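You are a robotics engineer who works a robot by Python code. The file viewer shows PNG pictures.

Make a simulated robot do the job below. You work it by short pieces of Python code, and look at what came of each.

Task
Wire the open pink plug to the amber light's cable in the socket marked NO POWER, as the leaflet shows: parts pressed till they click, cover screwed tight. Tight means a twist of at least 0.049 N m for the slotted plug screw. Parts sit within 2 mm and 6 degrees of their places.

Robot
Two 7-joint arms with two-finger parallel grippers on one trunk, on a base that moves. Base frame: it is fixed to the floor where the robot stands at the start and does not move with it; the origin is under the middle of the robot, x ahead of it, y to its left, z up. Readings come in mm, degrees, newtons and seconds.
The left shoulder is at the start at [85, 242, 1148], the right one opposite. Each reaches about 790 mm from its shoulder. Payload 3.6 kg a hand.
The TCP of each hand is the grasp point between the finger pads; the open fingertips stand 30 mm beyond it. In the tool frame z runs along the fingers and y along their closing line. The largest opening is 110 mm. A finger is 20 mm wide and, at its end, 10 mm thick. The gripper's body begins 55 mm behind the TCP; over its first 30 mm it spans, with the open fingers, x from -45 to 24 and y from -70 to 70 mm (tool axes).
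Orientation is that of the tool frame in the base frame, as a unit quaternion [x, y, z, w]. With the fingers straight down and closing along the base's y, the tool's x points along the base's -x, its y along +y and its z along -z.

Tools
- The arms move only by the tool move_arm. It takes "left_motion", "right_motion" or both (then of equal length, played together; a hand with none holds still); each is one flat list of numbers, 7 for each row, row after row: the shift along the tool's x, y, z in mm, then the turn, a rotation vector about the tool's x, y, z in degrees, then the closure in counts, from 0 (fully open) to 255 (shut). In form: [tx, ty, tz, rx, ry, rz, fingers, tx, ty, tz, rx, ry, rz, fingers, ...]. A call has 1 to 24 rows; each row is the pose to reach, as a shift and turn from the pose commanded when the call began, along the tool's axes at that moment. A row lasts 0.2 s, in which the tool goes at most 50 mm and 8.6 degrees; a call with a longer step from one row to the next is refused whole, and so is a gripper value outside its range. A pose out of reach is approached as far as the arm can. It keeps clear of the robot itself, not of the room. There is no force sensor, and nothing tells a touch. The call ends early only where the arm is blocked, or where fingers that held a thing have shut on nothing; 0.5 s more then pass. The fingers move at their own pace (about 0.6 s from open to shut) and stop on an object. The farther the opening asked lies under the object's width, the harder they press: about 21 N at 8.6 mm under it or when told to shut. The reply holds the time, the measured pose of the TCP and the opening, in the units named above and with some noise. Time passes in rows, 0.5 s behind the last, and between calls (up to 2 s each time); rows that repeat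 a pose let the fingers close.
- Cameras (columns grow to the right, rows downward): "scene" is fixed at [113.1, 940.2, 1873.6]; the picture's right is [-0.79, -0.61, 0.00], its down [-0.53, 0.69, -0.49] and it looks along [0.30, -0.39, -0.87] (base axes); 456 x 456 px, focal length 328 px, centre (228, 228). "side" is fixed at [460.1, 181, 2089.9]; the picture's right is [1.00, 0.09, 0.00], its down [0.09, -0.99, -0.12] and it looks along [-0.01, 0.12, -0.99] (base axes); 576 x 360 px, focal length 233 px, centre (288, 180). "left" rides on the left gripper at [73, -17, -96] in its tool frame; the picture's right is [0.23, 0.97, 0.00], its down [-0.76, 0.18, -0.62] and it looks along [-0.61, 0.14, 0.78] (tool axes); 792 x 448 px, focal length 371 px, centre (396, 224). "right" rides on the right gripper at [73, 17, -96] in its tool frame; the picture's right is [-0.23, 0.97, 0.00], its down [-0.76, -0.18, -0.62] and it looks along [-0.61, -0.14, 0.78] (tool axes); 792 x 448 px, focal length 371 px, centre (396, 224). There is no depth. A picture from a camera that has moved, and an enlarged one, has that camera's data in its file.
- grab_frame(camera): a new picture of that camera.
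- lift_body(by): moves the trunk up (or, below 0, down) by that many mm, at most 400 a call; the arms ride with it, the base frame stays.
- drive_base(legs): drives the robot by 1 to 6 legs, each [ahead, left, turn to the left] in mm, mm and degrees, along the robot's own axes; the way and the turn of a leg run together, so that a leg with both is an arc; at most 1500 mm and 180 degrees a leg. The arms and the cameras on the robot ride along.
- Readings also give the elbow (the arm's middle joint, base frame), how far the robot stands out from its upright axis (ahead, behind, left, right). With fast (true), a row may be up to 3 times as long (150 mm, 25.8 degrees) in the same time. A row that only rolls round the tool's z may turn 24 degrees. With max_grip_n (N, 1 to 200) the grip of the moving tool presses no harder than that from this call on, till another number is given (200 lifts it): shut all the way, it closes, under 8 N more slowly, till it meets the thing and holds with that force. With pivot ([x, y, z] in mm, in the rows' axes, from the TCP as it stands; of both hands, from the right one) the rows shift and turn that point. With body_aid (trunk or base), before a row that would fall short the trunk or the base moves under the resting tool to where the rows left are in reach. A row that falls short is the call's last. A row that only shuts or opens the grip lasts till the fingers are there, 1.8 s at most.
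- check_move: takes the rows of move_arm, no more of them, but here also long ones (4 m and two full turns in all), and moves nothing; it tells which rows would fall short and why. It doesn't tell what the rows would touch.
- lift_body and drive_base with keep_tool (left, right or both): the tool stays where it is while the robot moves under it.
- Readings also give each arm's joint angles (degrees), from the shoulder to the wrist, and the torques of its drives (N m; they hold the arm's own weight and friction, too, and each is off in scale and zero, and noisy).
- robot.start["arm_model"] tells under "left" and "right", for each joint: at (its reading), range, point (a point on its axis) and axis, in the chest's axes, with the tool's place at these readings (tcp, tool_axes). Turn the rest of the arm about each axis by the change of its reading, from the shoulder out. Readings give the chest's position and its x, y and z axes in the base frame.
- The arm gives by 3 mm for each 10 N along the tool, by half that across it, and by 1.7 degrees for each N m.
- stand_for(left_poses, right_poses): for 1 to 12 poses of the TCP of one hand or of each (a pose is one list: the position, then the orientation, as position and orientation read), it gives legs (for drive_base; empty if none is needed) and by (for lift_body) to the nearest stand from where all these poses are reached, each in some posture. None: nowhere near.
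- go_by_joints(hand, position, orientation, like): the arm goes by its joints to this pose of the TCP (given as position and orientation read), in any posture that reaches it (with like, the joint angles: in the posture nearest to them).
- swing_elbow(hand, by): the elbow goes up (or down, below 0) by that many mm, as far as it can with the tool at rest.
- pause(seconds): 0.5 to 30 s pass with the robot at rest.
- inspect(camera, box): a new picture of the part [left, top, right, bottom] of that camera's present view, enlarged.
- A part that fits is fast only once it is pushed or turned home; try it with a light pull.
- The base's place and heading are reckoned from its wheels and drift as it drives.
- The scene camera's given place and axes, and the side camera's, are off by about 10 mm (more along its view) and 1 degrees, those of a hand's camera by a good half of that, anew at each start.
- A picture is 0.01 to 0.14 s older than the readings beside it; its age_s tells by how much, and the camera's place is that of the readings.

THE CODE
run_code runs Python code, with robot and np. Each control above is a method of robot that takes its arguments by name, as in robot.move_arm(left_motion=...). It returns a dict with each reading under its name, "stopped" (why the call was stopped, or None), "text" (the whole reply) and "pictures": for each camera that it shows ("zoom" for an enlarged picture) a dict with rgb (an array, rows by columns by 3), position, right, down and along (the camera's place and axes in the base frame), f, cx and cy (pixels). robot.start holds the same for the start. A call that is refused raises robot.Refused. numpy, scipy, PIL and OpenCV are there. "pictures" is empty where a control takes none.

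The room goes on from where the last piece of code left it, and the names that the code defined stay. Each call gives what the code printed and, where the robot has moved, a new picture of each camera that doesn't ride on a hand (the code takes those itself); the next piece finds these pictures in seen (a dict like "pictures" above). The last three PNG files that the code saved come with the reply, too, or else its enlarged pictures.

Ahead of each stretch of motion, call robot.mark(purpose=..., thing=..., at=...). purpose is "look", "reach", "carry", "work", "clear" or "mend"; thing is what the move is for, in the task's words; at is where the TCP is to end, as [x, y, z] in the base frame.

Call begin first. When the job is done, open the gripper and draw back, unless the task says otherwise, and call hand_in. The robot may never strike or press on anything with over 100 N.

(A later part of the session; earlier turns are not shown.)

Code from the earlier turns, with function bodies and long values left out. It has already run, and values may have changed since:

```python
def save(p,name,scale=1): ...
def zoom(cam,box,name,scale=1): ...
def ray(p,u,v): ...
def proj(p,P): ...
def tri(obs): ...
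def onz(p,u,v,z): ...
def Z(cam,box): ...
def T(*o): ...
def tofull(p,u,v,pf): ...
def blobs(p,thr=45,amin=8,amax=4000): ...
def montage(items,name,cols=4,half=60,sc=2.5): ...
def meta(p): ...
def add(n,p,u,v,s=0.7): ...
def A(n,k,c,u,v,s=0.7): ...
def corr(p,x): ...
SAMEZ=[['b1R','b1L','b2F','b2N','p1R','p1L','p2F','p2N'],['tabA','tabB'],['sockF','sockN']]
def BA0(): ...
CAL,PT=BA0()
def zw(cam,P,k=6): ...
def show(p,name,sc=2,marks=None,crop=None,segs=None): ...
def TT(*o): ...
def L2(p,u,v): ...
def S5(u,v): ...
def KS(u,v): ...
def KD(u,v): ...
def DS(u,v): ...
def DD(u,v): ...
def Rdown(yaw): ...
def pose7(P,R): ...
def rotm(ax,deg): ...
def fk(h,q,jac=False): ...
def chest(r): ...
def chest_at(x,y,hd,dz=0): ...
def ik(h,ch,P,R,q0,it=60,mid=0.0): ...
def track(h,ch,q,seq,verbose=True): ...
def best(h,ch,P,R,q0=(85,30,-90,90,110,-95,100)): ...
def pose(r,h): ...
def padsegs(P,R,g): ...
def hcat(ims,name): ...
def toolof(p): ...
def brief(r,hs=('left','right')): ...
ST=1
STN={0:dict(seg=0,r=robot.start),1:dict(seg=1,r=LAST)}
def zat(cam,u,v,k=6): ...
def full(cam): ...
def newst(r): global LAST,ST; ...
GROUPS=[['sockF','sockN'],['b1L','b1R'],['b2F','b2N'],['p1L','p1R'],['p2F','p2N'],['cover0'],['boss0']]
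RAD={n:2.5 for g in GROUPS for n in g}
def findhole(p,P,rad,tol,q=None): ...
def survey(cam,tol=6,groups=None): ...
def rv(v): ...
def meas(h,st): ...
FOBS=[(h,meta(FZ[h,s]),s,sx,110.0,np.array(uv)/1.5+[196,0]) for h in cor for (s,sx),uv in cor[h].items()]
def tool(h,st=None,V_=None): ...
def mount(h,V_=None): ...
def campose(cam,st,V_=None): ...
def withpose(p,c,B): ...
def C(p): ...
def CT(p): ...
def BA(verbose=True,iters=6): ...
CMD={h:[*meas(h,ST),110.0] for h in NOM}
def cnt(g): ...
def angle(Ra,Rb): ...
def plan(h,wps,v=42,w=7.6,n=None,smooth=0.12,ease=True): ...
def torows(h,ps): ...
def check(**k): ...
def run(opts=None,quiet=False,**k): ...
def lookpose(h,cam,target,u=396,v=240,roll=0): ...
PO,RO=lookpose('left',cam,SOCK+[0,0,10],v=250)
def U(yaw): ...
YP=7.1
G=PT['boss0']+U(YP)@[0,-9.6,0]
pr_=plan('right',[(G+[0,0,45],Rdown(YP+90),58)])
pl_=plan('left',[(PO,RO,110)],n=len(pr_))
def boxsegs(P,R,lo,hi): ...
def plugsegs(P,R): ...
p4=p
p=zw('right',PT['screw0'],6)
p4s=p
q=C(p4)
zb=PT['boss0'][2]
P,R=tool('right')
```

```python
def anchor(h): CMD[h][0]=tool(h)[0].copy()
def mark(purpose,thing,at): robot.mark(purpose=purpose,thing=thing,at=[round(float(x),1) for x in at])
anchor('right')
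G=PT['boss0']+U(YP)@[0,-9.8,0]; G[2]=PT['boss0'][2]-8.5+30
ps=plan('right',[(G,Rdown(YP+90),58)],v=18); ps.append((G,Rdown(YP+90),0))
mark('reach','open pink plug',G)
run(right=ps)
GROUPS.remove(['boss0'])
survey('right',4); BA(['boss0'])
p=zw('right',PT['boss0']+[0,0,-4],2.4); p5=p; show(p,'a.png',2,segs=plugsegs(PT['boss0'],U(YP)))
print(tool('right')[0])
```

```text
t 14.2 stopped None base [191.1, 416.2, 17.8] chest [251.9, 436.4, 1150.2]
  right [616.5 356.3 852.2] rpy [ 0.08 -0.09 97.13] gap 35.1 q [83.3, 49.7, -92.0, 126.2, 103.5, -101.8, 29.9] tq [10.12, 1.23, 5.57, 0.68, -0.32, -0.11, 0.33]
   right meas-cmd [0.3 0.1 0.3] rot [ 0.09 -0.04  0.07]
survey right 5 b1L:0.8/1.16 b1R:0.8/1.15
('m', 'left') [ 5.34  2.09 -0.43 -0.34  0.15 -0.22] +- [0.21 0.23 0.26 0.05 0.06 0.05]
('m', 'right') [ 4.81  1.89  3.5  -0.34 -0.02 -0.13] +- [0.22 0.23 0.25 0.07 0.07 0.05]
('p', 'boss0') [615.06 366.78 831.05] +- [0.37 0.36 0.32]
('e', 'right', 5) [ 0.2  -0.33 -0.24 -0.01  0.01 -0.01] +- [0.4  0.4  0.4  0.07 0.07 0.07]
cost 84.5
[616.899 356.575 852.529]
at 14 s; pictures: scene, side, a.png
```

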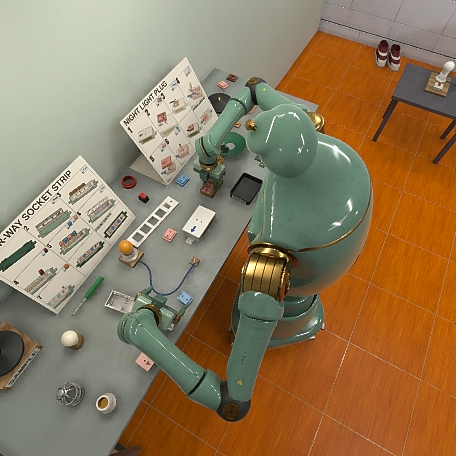

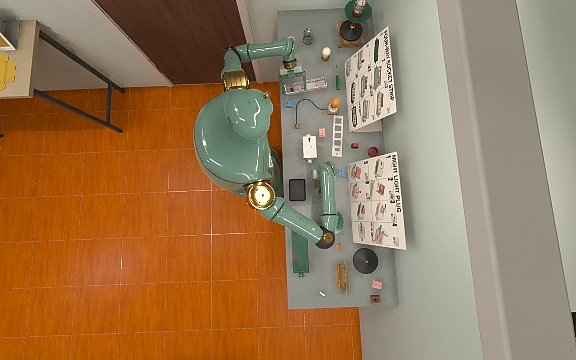

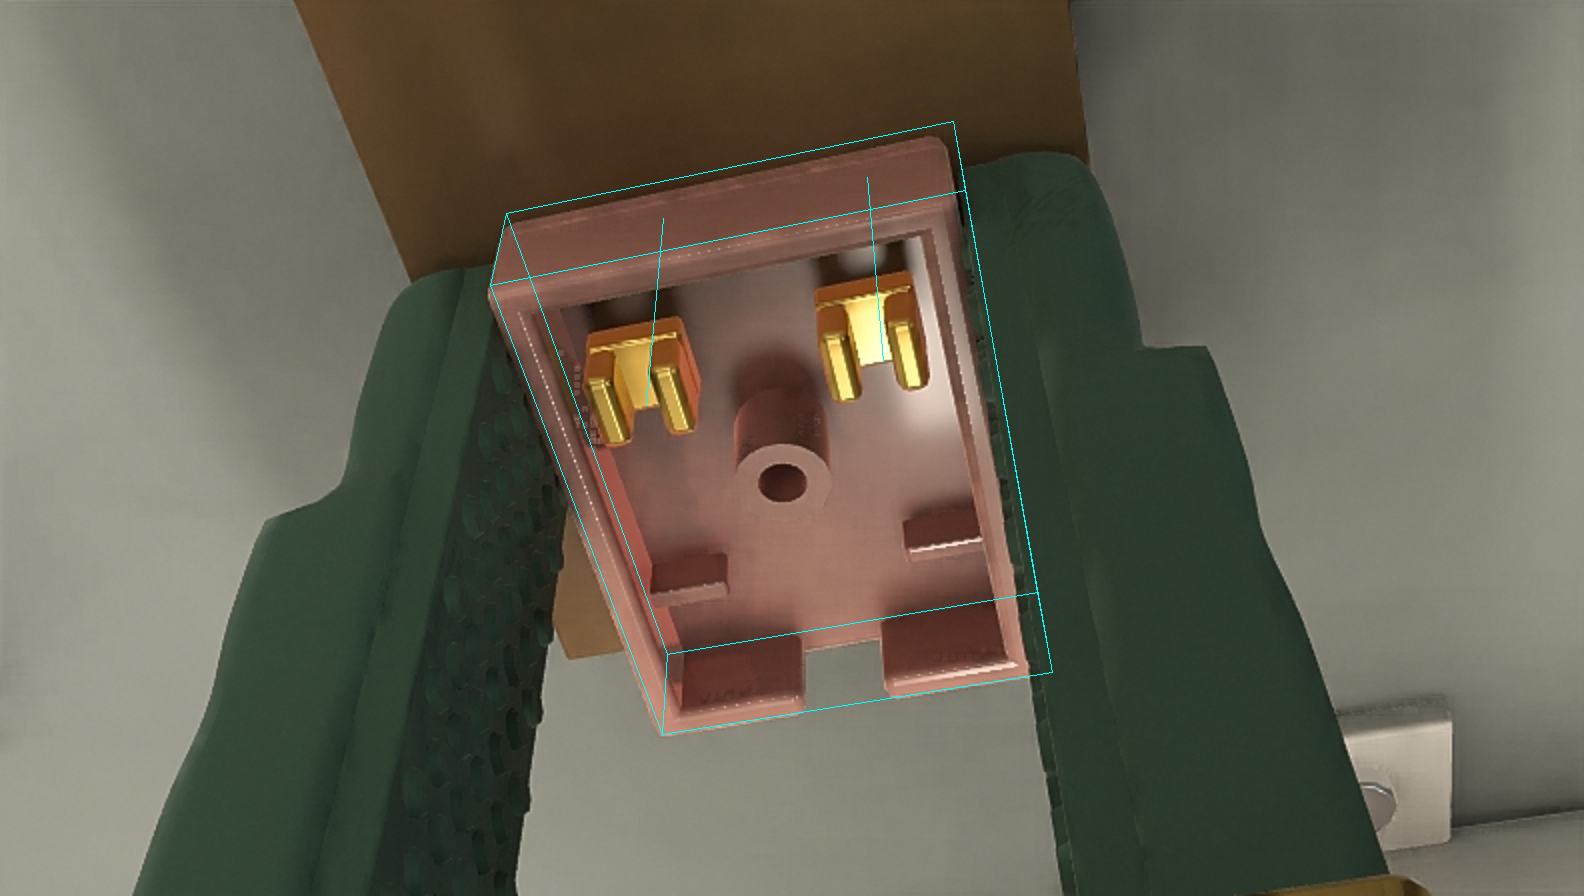

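```python
SOCK=(PT['sockF']+PT['sockN'])/2; d=PT['sockF']-PT['sockN']; YS=np.degrees(np.arctan2(d[1],d[0])); print(SOCK,YS)
anchor('right'); P0=CMD['right'][0]
H=np.array([SOCK[0],SOCK[1],903.5])
ps=plan('right',[(P0+[0,0,30],None,0,15),(P0+[0,0,55],None,0,30),((P0+H)/2*[1,1,0]+[0,0,920],Rdown(YS+90),0),(H+[0,0,10],None,0),(H,None,0,15)])
mark('carry','open pink plug',[SOCK[0],SOCK[1],872.3])
run(right=ps)
survey('right',4); survey('left',4); BA(['sockF','sockN'])
P,R=tool('right'); print(P)
Bp=P+R@np.array([-10.4,0,21.5])
p=zw('right',P+R@[0,0,30],2.4); p6=p; show(p,'a.png',2,segs=plugsegs(Bp,U(YS)),marks=[PT['sockF'],PT['sockN']])
p=zw('left',SOCK+[0,0,20],6); l6=p; show(p,'b.png',2,segs=plugsegs(Bp,U(YS)),marks=[PT['sockF'],PT['sockN']])
```

```text
[546.463 514.883 840.197] 7.0516376957889815
t 16.4 stopped None base [191.1, 416.1, 17.8] chest [252.1, 436.5, 1150.8]
  right [544.9 515.6 903.9] rpy [-0.16  0.01 97.06] gap 35.1 q [94.4, 16.4, -94.3, 116.3, 115.3, -105.7, 54.5] tq [10.93, 0.21, 6.45, 0.36, -0.09, 0.0, 0.35]
   right meas-cmd [-1.7  0.9  0.1] rot [-0.02 -0.06  0.07]
survey right 6 sockF:1.0/1.11 sockN:0.8/1.09
survey left 6 sockF:0.9/1.05 sockN:0.8/0.80 b2F:0.6/1.09 b2N:0.6/1.09 p1L:1.1/0.87 p1R:1.1/0.80
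('m', 'left') [ 5.39  2.05 -0.49 -0.34  0.16 -0.23] +- [0.2  0.22 0.26 0.04 0.06 0.05]
('m', 'right') [ 4.85  1.9   3.42 -0.34 -0.02 -0.13] +- [0.22 0.22 0.25 0.07 0.07 0.05]
('p', 'sockF') [555.64 516.   840.25] +- [0.26 0.27 0.28]
('p', 'sockN') [536.87 513.67 840.23] +- [0.25 0.26 0.28]
('e', 'right', 6) [ 0.64 -0.25  0.44 -0.   -0.01 -0.  ] +- [0.26 0.32 0.41 0.07 0.07 0.07]
('e', 'left', 6) [ 0.07  0.71 -0.06 -0.01  0.01  0.06] +- [0.26 0.33 0.29 0.05 0.05 0.04]
cost 92.2
[545.392 515.496 904.023]
at 16 s; pictures: scene, side, a.png, b.png
```

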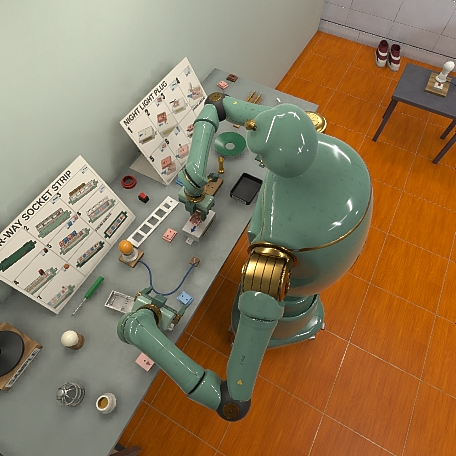

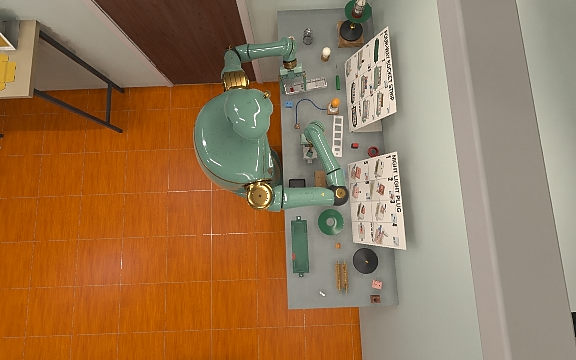

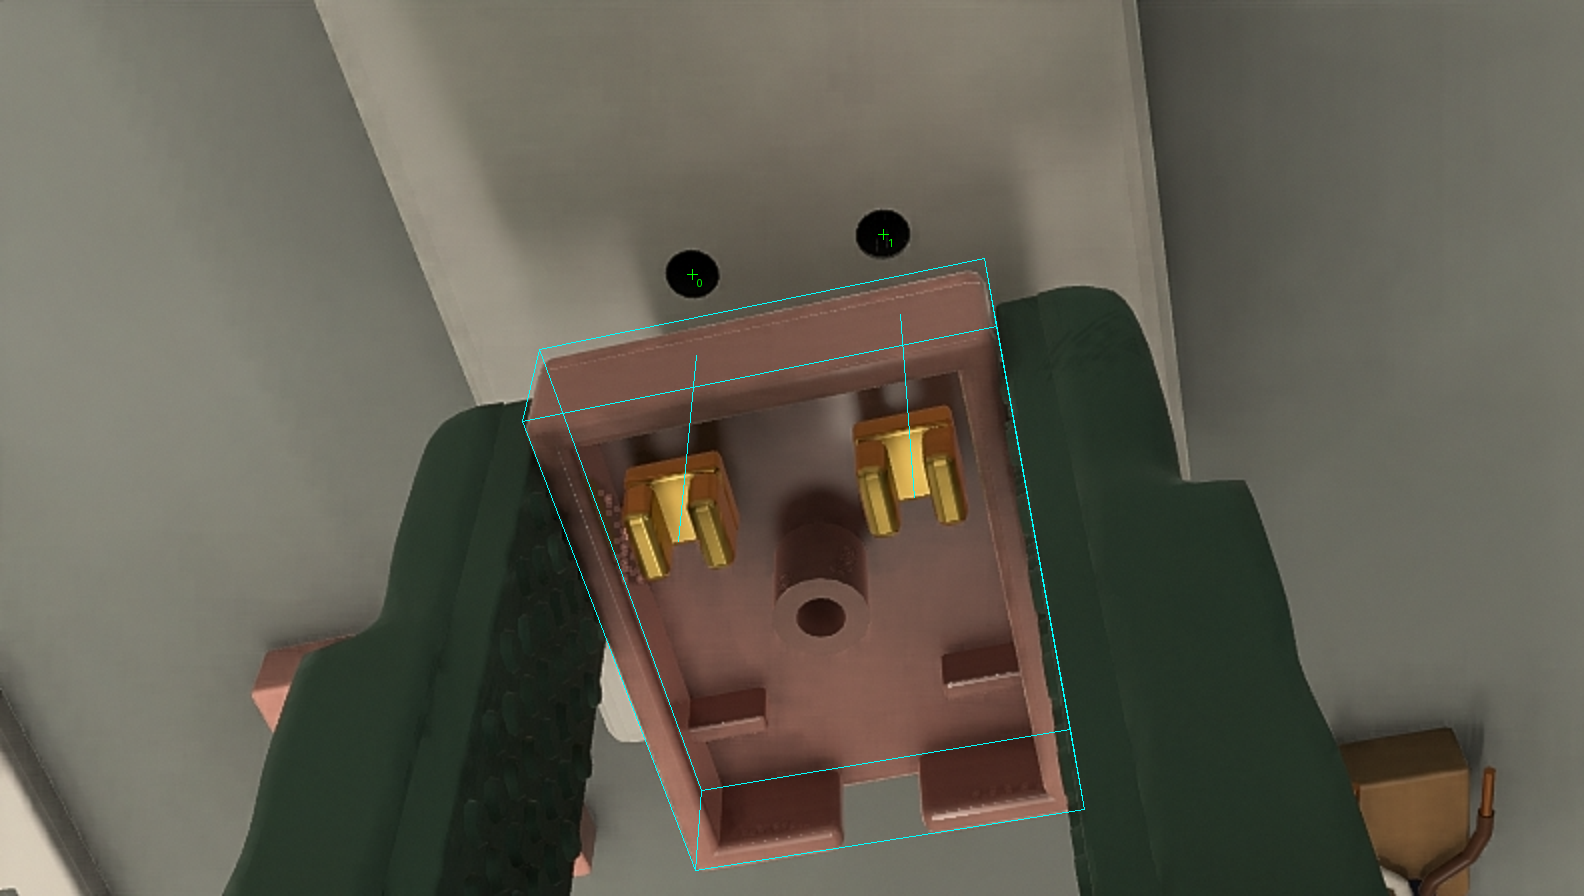

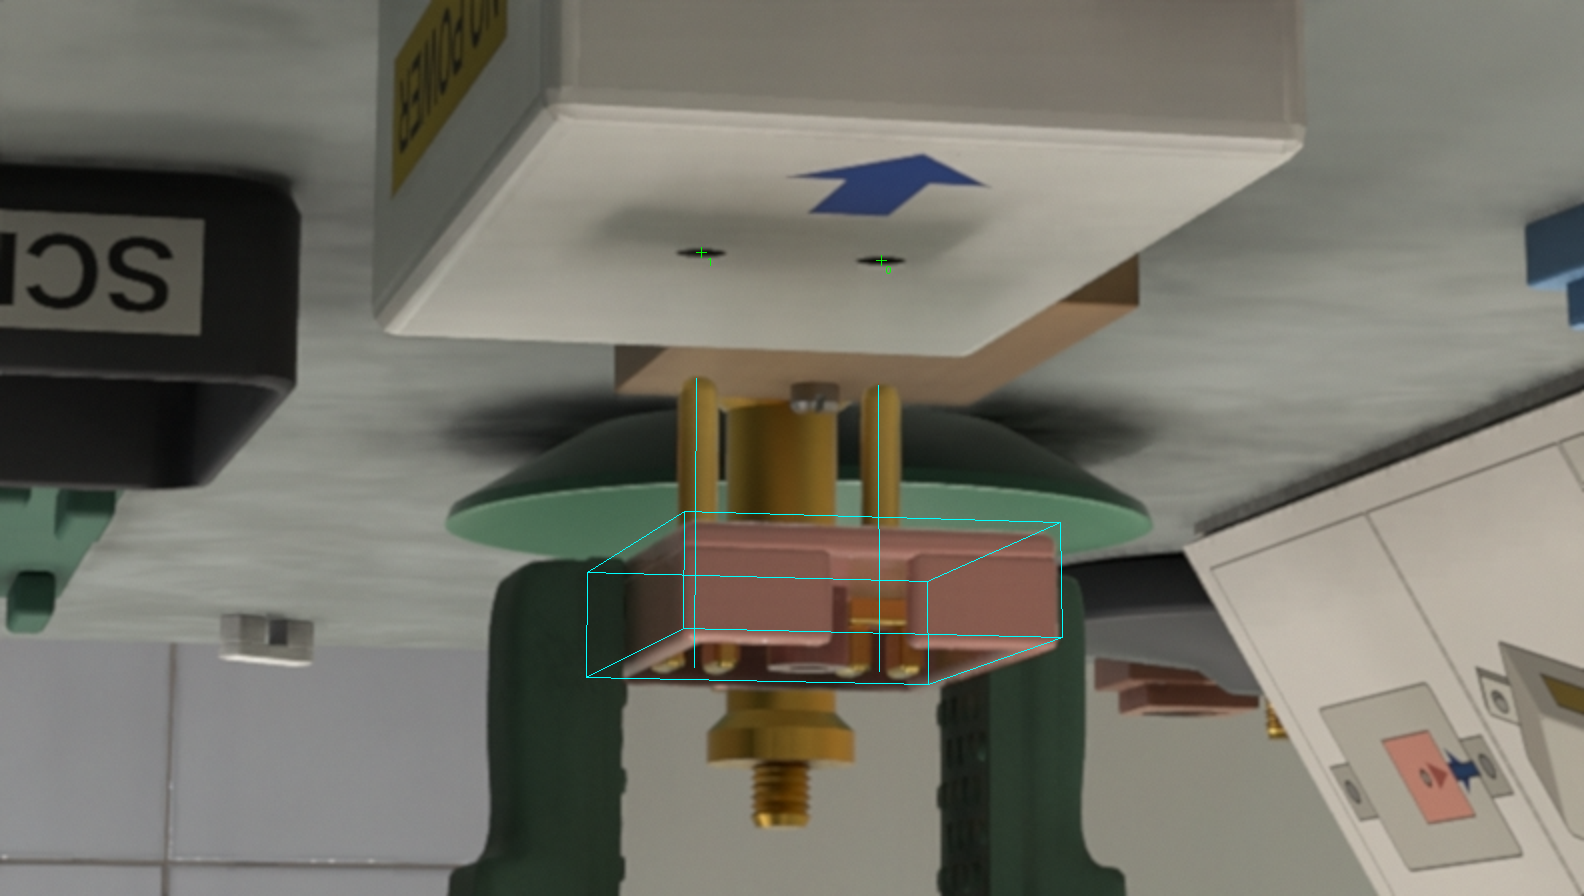

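```python
B,e=TT(L2(p6,821,617),L2(l6,808,667)); print('boss',B,e,'in tool',R.T@(B-P))
pin=B+U(YS)@[0,-9.8,0]; SOCK=(PT['sockF']+PT['sockN'])/2
print('pin centre - socket (socket axes)',U(-YS)@(pin-SOCK))
def onplane(q,u,v,P0,n):
    c,d=ray(q,u,v); return c+d*((P0-c)@n)/(d@n)
for uv in [(699,376),(881,385),(698,515),(881,520)]: print(U(-YS)@(onplane(C(l6),uv[0]/2,uv[1]/2,pin,U(YS)[:,1])-SOCK))
for n,uv in dict(clipFo=(647,546),clipFi=(712,534),clipNi=(878,503),clipNo=(947,490),inNR=(962,370),inFL=(722,849)).items():
    print(n,(U(-YS)@(onz(C(p6),uv[0]/2,uv[1]/2,B[2]-0.3)-SOCK)).round(2))
```

```text
boss [544.16 525.6  883.18] [0.07 0.07] in tool [-10.19   -0.003  20.837]
pin centre - socket (socket axes) [-0.759  1.138 42.939]
[-9.907  1.138 12.9  ]
[ 9.087  1.138 13.146]
[-9.924  1.138 27.012]
[ 9.034  1.138 26.975]
clipFo [11.21  1.15 42.64]
clipFi [ 5.91  1.17 42.64]
clipNi [-7.4   1.16 42.64]
clipNo [-12.83   1.15  42.64]
inNR [-15.76  -9.09  42.64]
inFL [14.03 35.53 42.64]
at 16 s; pictures: none, as the robot has not moved
```

```python
hs=[PT['boss0']+U(YP)@[s*9.5,-9.8,-10.9] for s in (-1,1)]
a=zw('scene',hs[0]); b=zw('side',hs[0])
show(a,'a.png',5,marks=hs+[PT['screw0']],crop=(130,150,310,310)); show(b,'b.png',6,marks=hs+[PT['screw0']],crop=(230,120,370,260))
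for p in (a,b):
    for P_ in hs:
        f=findhole(p,P_,2.5,4)
        if f: print(U(-YP)@(onz(C(p),*f[0],P_[2])-PT['boss0']),f[2])
```

```text
[ -9.562  -9.095 -10.9  ] 1.0546704485618914
[  9.333  -9.165 -10.9  ] 1.33864031680738
[ -9.407  -9.036 -10.9  ] 1.0431812277463743
[  9.439  -9.106 -10.9  ] 1.2100315316556969
at 16 s; pictures: a.png, b.png
```

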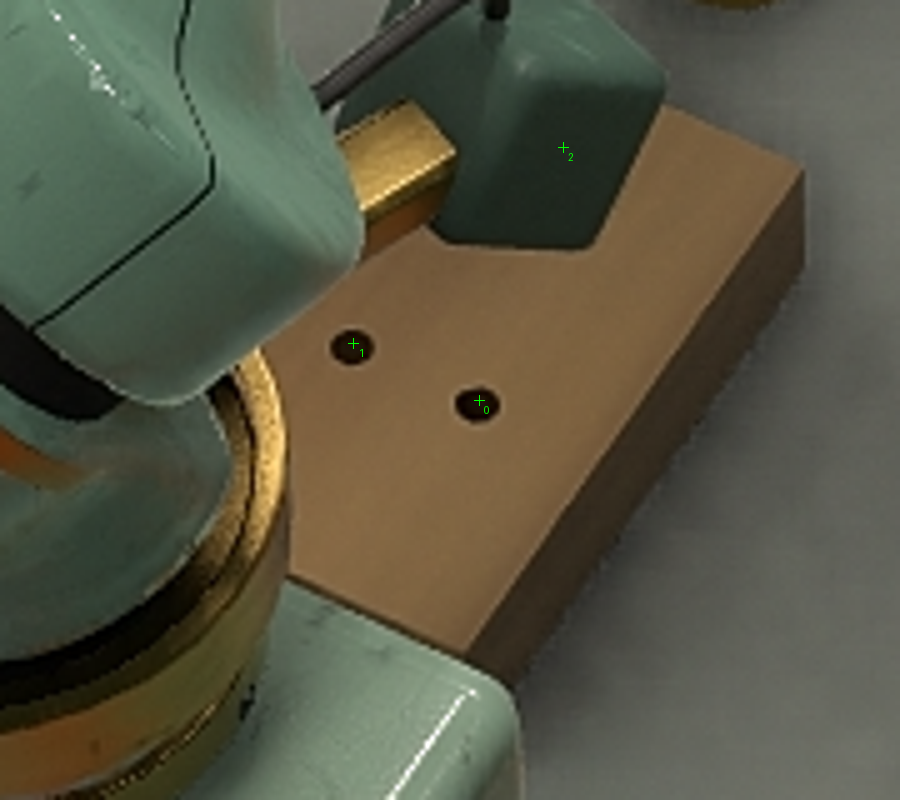

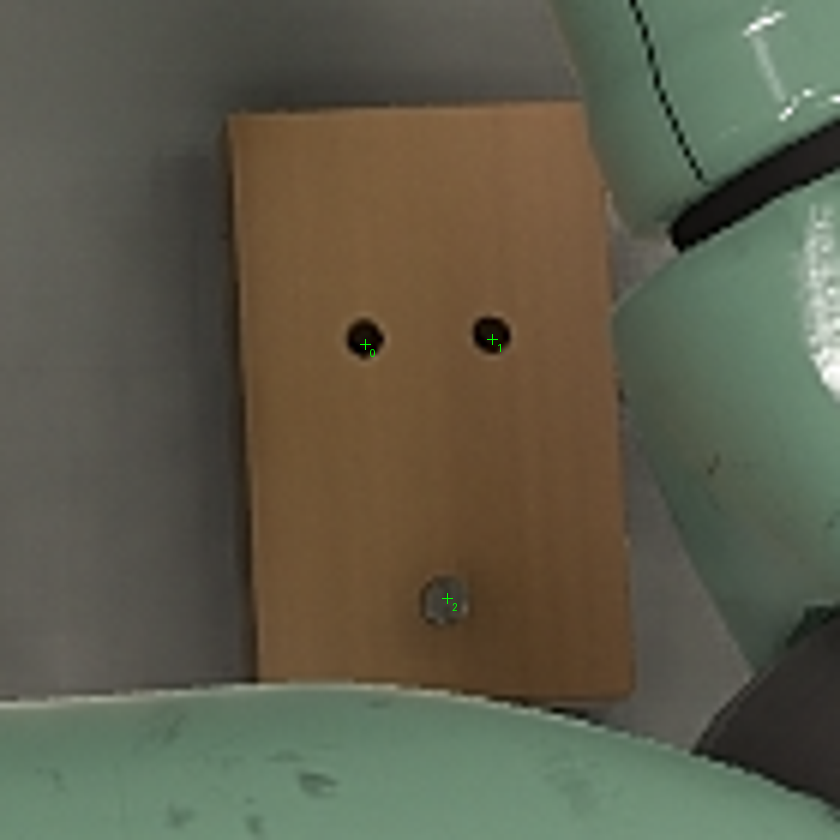

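```python
for n,P_ in zip(['blkN','blkF'],hs):
    PT[n]=P_+U(YP)@[0,0.7,0]; RAD[n]=2.6
    for p in (a,b): add(n,p,*findhole(p,P_,2.5,4)[0])
GROUPS.append(['blkN','blkF']); SAMEZ.append(['blkN','blkF'])
def rel(h,d,g=None,R=None,v=10,n=None,frame=None,opts=None,quiet=False):
    d=np.array(d,float); d=U(YS)@d if frame is None else frame@d
    return run(opts=opts,quiet=quiet,**{h:plan(h,[(CMD[h][0]+d,R,g)],v=v,n=n)})
anchor('right')
rel('right',[0.7,-1.75,-11.3],v=6)
survey('right',4); survey('left',4); BA(False)
P,R=tool('right'); print(P); BT=np.array([-10.19,0,20.84]); Bp=P+R@BT; SOCK=(PT['sockF']+PT['sockN'])/2
print('pin - socket',U(-YS)@(Bp-SOCK)+[0,-9.2,-30])
p=zw('right',P+R@[0,0,30],2.4); p7=p; show(p,'a.png',2,marks=[PT['sockF'],PT['sockN'],Bp])
p=zw('left',SOCK+[0,0,15],6); l7=p; show(p,'b.png',4,marks=[PT['sockF'],PT['sockN'],Bp],crop=(246,100,596,350))
```

```text
t 17.3 stopped None base [191.1, 416.2, 17.8] chest [252.0, 436.6, 1150.8]
  right [547.6 513.4 893.9] rpy [-0.16  0.01 97.13] gap 35.1 q [93.0, 16.9, -94.8, 115.9, 113.5, -105.2, 53.5] tq [11.18, -0.06, 6.41, 0.84, -0.1, 0.0, 0.38]
   right meas-cmd [1.5 0.3 0.8] rot [ 0.   -0.17  0.12]
survey right 7 
survey left 7 sockF:0.7/0.88 sockN:0.6/1.00 b2F:0.5/1.08 b2N:0.5/1.09 p1L:0.8/0.86 p1R:0.8/0.80
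cost 95.1
[547.766 514.173 893.559]
pin - socket [1.497 0.184 2.419]
at 17 s; pictures: scene, side, a.png, b.png
```

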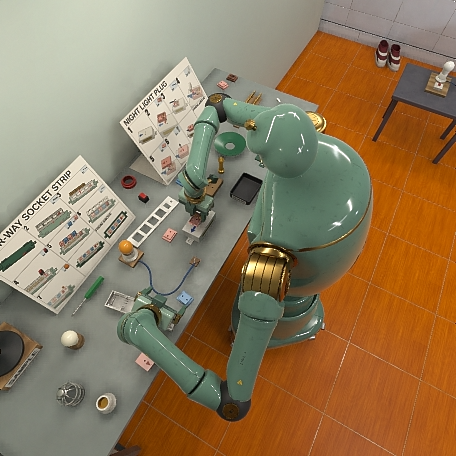

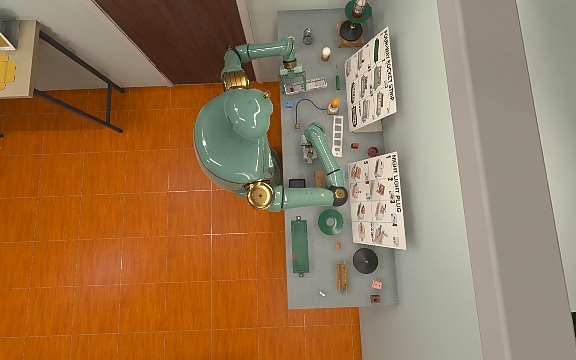

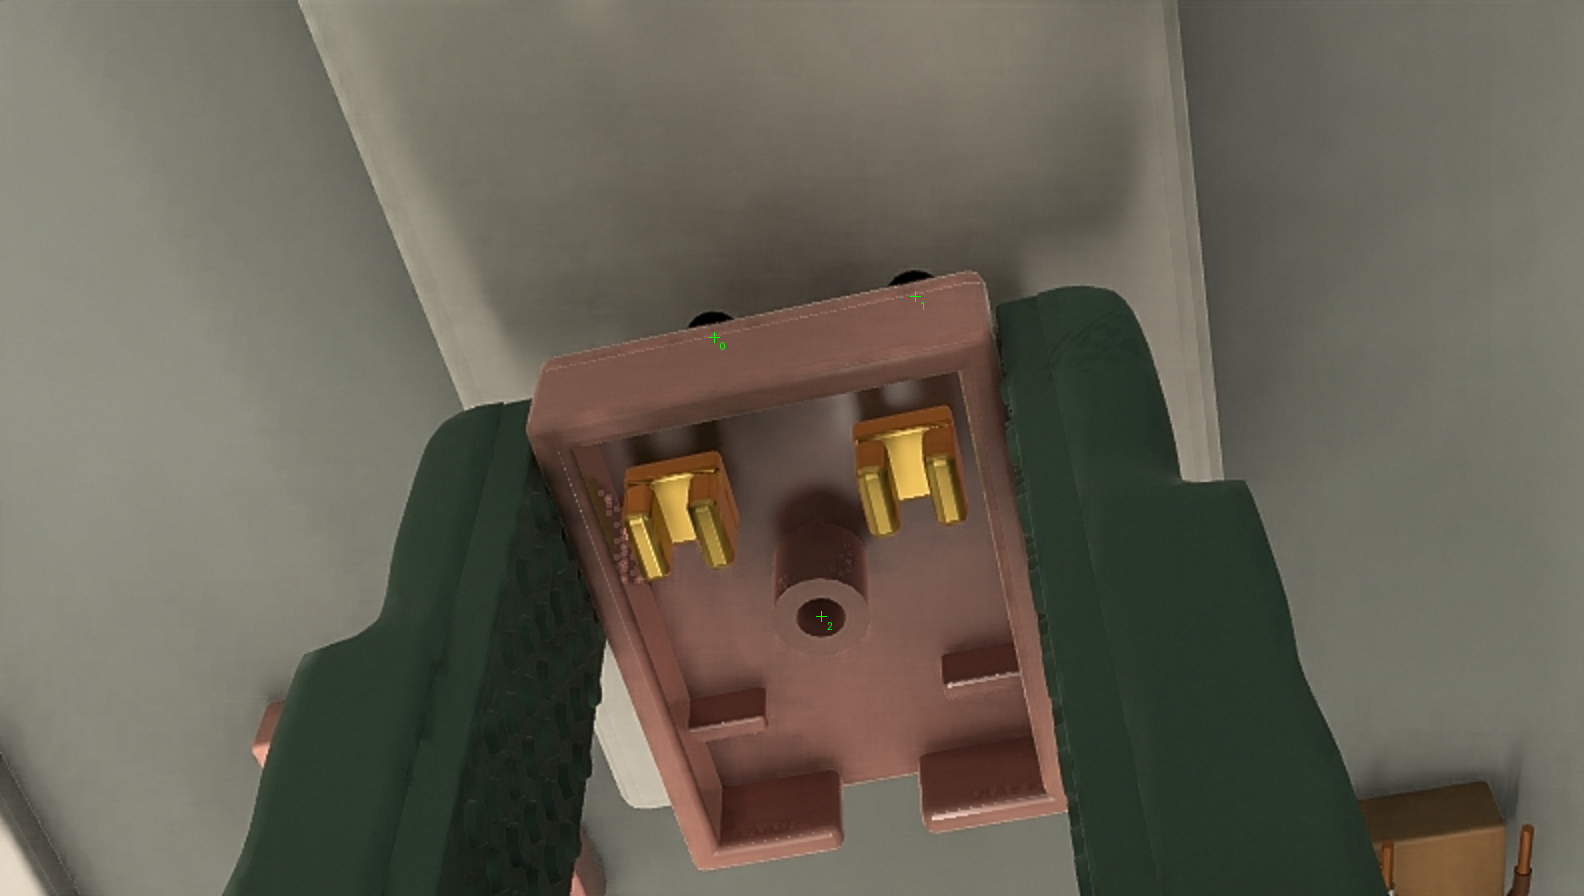

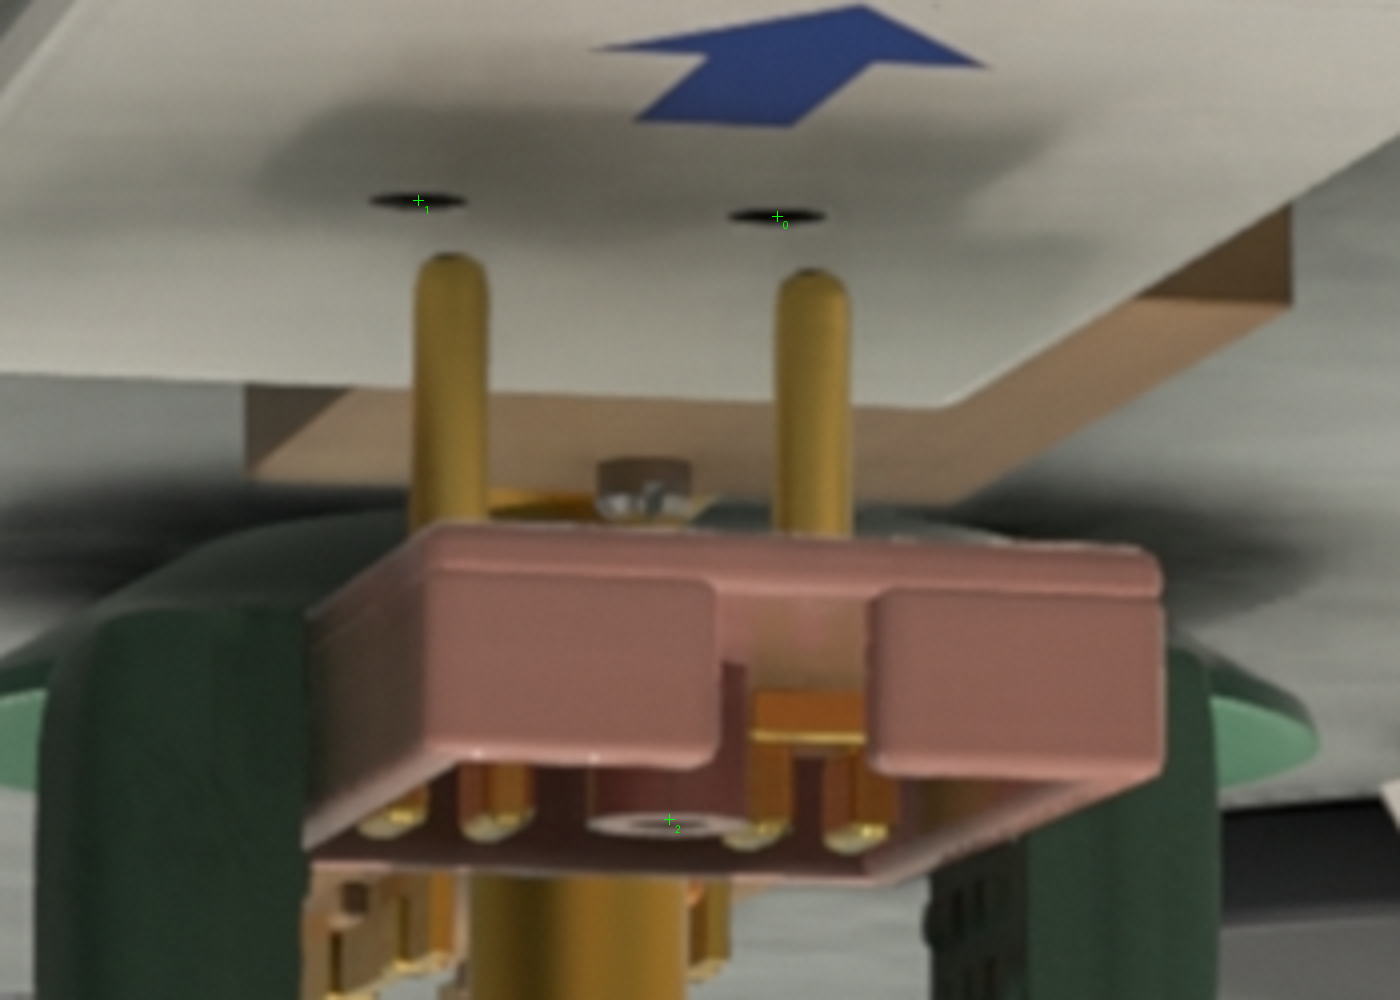

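```python
rel('right',[-1.65,-0.4,-1.7],n=1)
survey('left',4); BA(False)
def plugview():
    global P,R,Bp,pp,ll
    P,R=tool('right'); Bp=P+R@BT
    print('pin - socket',U(-YS)@(Bp-SOCK)+[0,-9.2,-30])
    pp=zw('right',SOCK,4); show(pp,'a.png',1.5,marks=[PT['sockF'],PT['sockN'],Bp])
    ll=zw('left',SOCK+[0,0,15],6); show(ll,'b.png',4,marks=[PT['sockF'],PT['sockN'],Bp],crop=(246,100,596,350))
plugview()
```

```text
t 18.0 stopped None base [191.1, 416.2, 17.8] chest [252.0, 436.6, 1150.8]
  right [546.2 514.7 892.7] rpy [-0.16  0.01 97.13] gap 35.1 q [92.7, 16.9, -95.0, 116.0, 113.1, -105.1, 53.6] tq [11.33, 0.34, 6.25, 0.9, -0.06, 0.03, 0.41]
   right meas-cmd [1.8 1.  1.8] rot [ 0.05 -0.2   0.07]
survey left 8 sockF:0.5/0.91 b2F:0.4/1.09 b2N:0.4/1.10 p1L:0.6/0.86 p1R:0.6/1.03
cost 96.6
pin - socket [0.323 0.402 1.676]
at 18 s; pictures: scene, side, a.png, b.png
```

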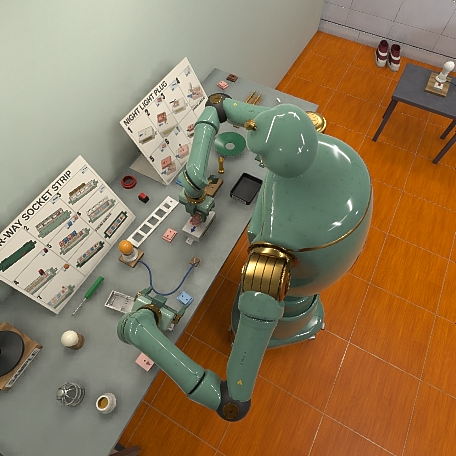

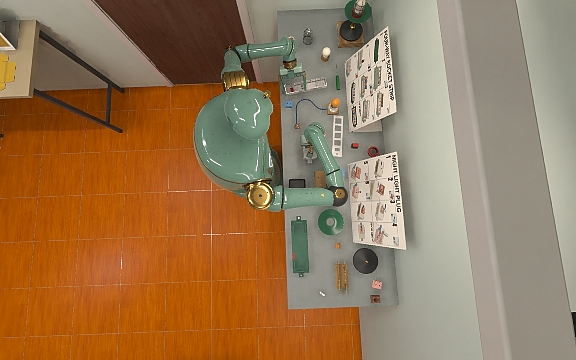

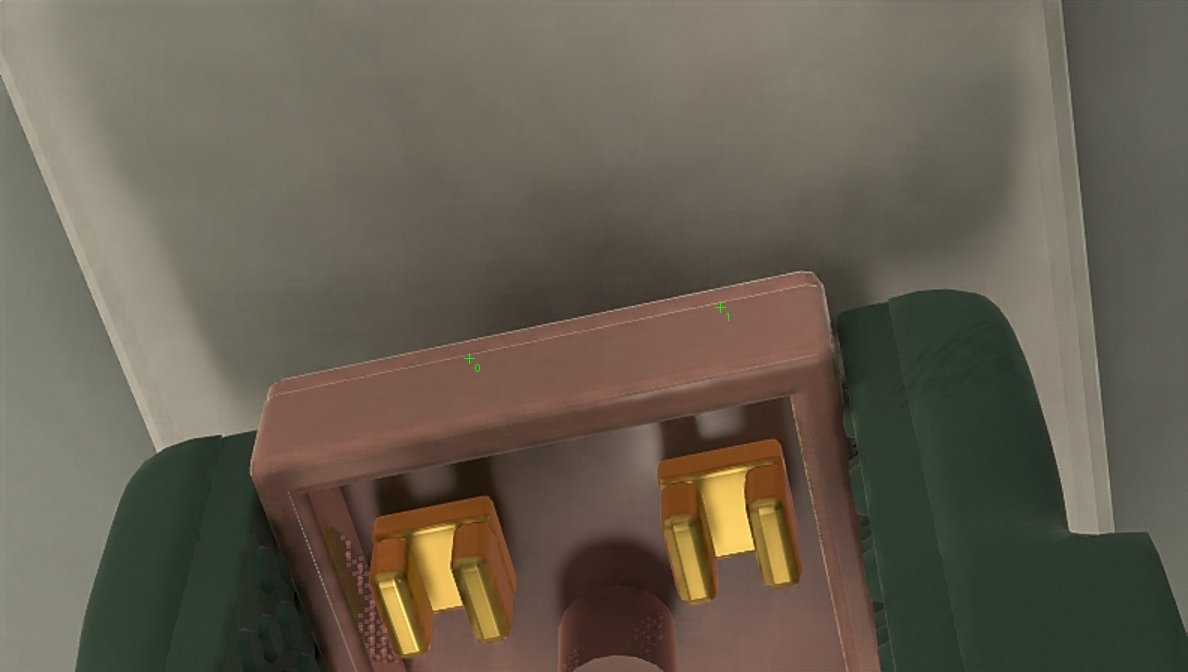

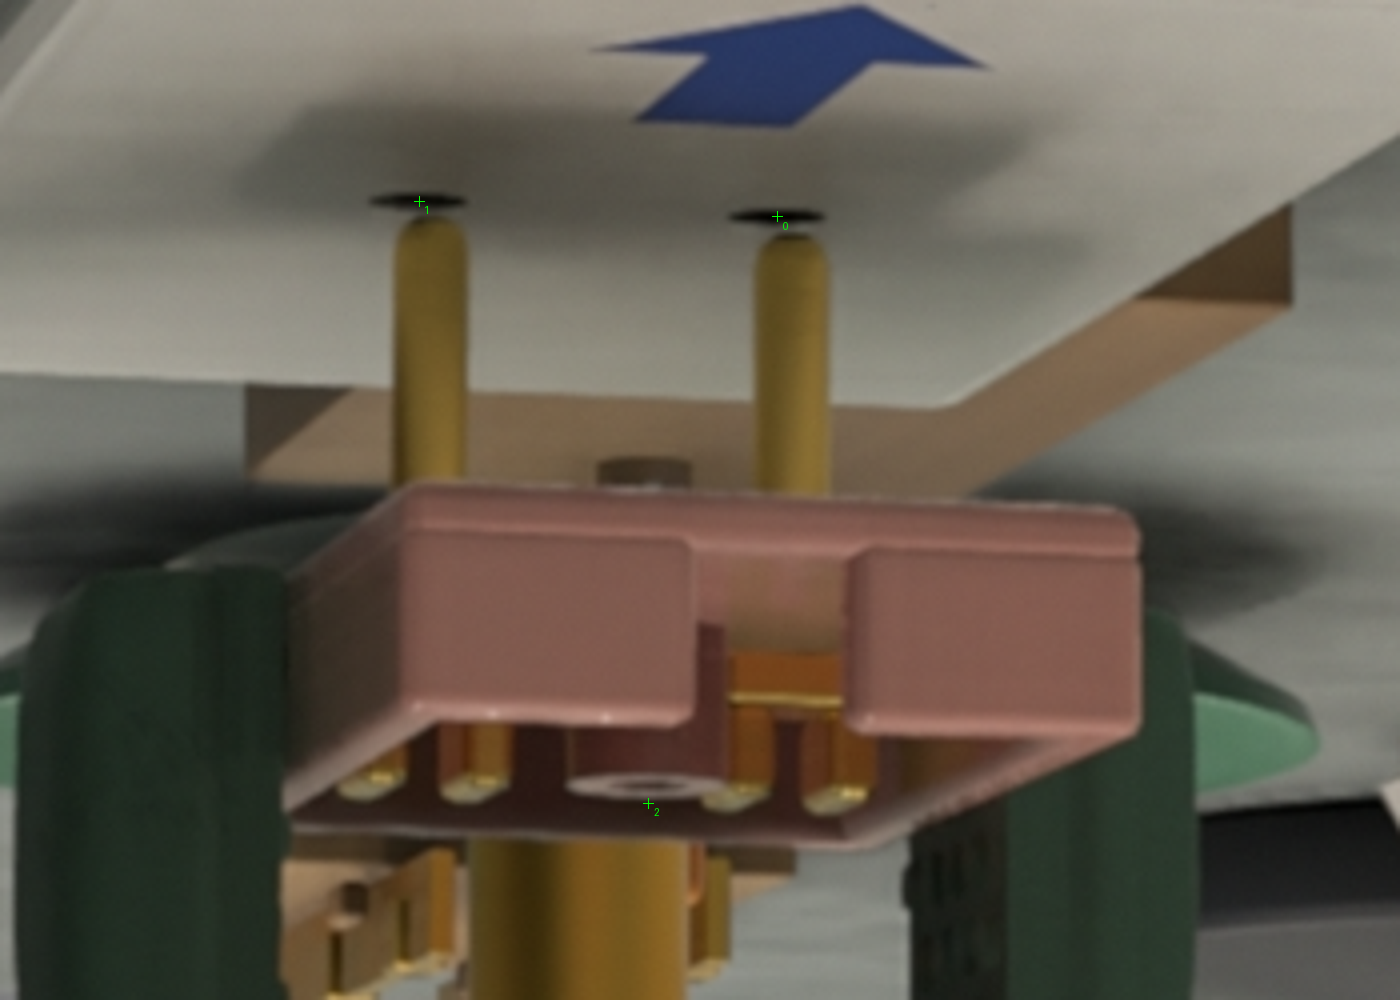

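```python
def steps(h,ds,g=None,opts=None,quiet=False):
    P0,R0,g0=CMD[h]
    return run(opts=opts,quiet=quiet,**{h:[(P0+U(YS)@np.array(d,float),R0,g0 if g is None else g) for d in ds]})
def wrench(h,st_ref,st=None):
    r=STN[ST if st is None else st]['r']; refs=np.atleast_1d(st_ref)
    dt=np.array(r[h+'_joint torques'])-np.mean([STN[int(s)]['r'][h+'_joint torques'] for s in refs],0)
    p,rr,J,_=fk(h,r[h+'_joint angles'],True); Jv=chest(r)[1]@J[:3]/1000
    w=1/np.array([.4,.4,.3,.3,.1,.08,.05])
    return np.linalg.lstsq(Jv.T*w[:,None],dt*w,rcond=None)[0].round(1)
mark('work','open pink plug',[SOCK[0],SOCK[1],872])
steps('right',[(-0.5,-0.9,-0.6),(-0.5,-0.9,-2.5),(-0.5,-0.9,-5),(-0.5,-0.9,-8)])
print('force applied',wrench('right',[7,8]))
survey('left',4); BA(False); plugview()
```

```text
t 19.0 stopped None base [191.1, 416.2, 17.8] chest [252.1, 436.6, 1150.8]
  right [546.  514.2 883.3] rpy [-0.32  0.02 97.06] gap 35.1 q [91.6, 16.9, -95.5, 115.8, 111.5, -104.6, 53.4] tq [11.03, -0.6, 5.93, 1.04, -0.03, 0.1, 0.36]
   right meas-cmd [2.  1.2 0.7] rot [ 0.01 -0.25  0.01]
force applied [-0.6  0.4 -1.1]
survey left 9 b2F:0.3/1.09 b2N:0.3/1.10 p1L:0.5/1.05 p1R:0.5/1.00
cost 97.7
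pin - socket [ 0.024 -0.338 -7.426]
at 19 s; pictures: scene, side, a.png, b.png
```

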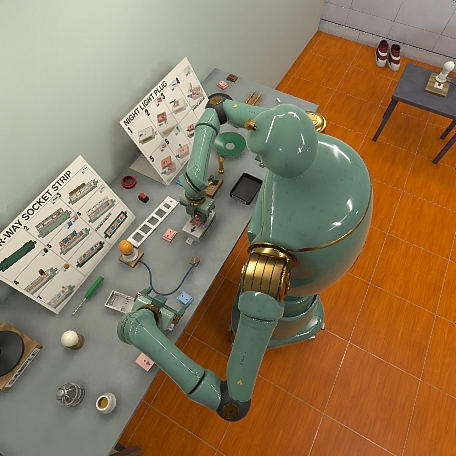

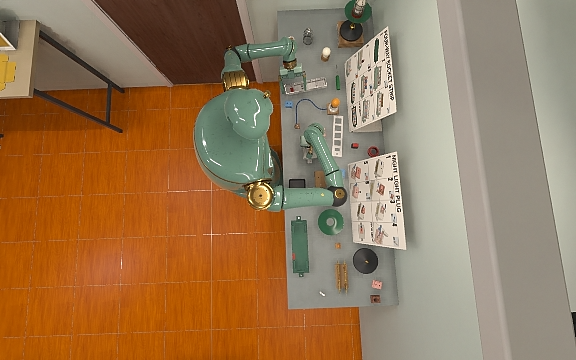

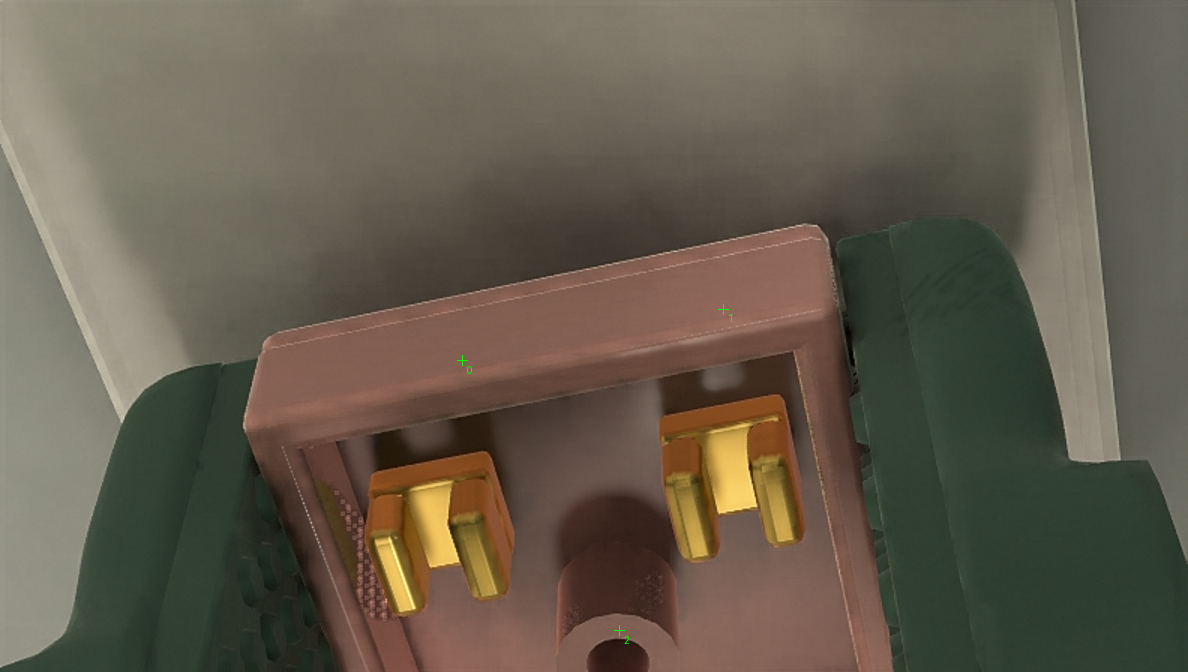

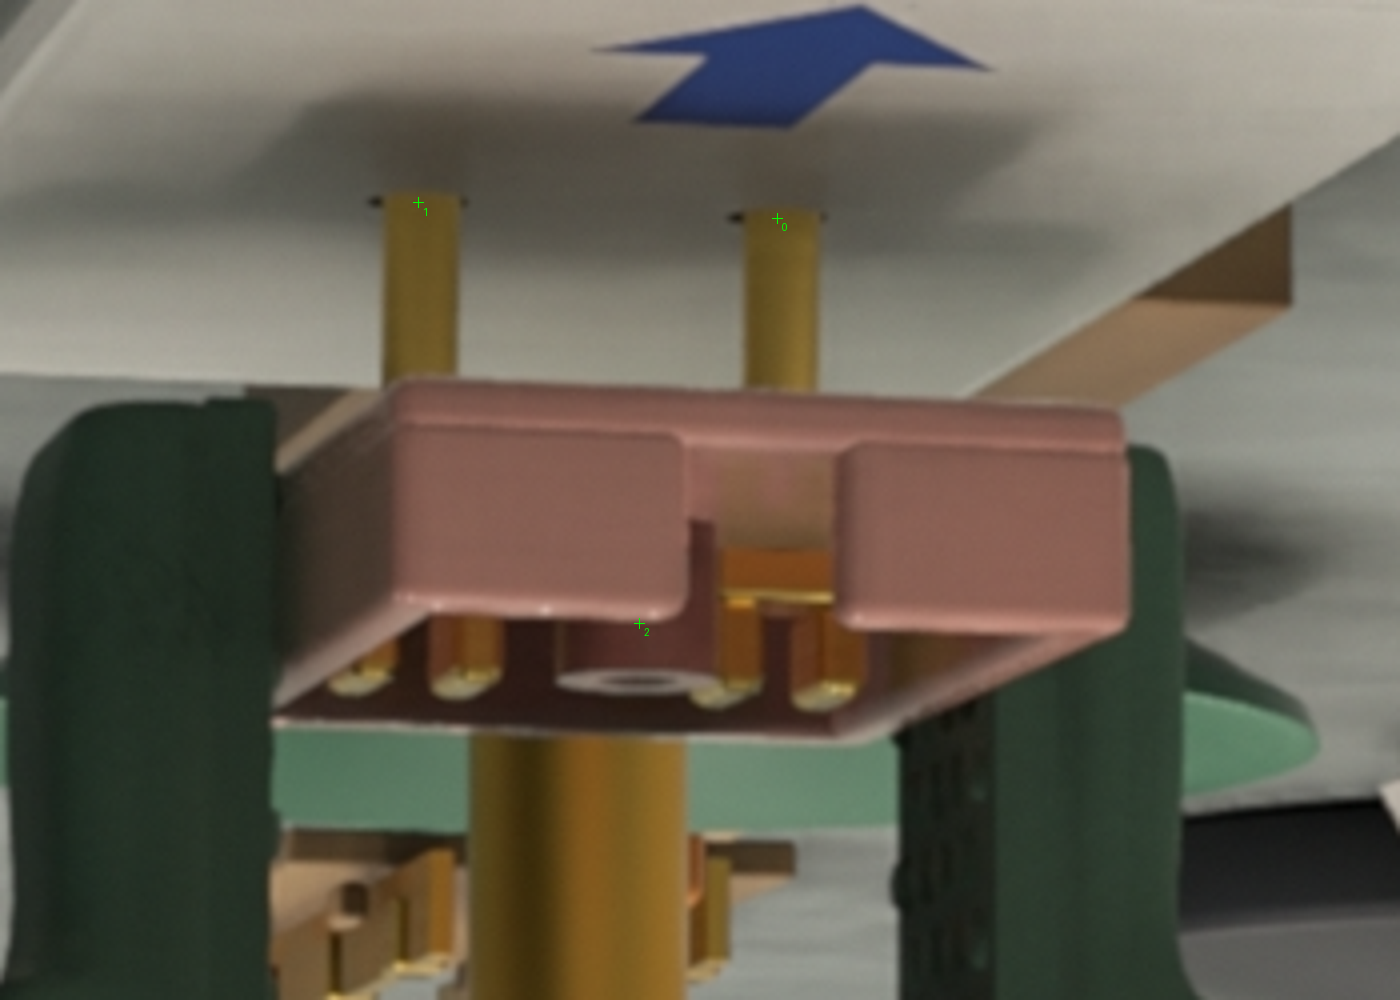

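```python
BT=np.array([-10.19,0,17.8])
steps('right',[(0,0,-2),(0,0,-4),(0,0,-6),(0,0,-8)])
print('force applied',wrench('right',[7,8]))
survey('left',4); BA(False); plugview()
```

```text
t 20.1 stopped None base [191.1, 416.1, 17.8] chest [251.6, 436.3, 1150.9]
  right [545.2 511.5 879.1] rpy [-0.32  0.02 97.06] gap 35.1 q [90.9, 17.0, -95.8, 115.6, 110.6, -104.4, 53.0] tq [9.78, -0.92, 4.64, 0.5, -0.07, 0.06, 0.32]
   right meas-cmd [ 1.9 -0.6  3.8] rot [-0.09 -0.24  0.03]
force applied [-0.3  0.9 -5.8]
survey left 10 b2F:0.2/1.09 b2N:0.2/1.10 p1L:0.4/1.04 p1R:0.4/1.02
cost 98.7
pin - socket [-0.354 -2.161 -9.301]
at 20 s; pictures: scene, side, a.png, b.png
```

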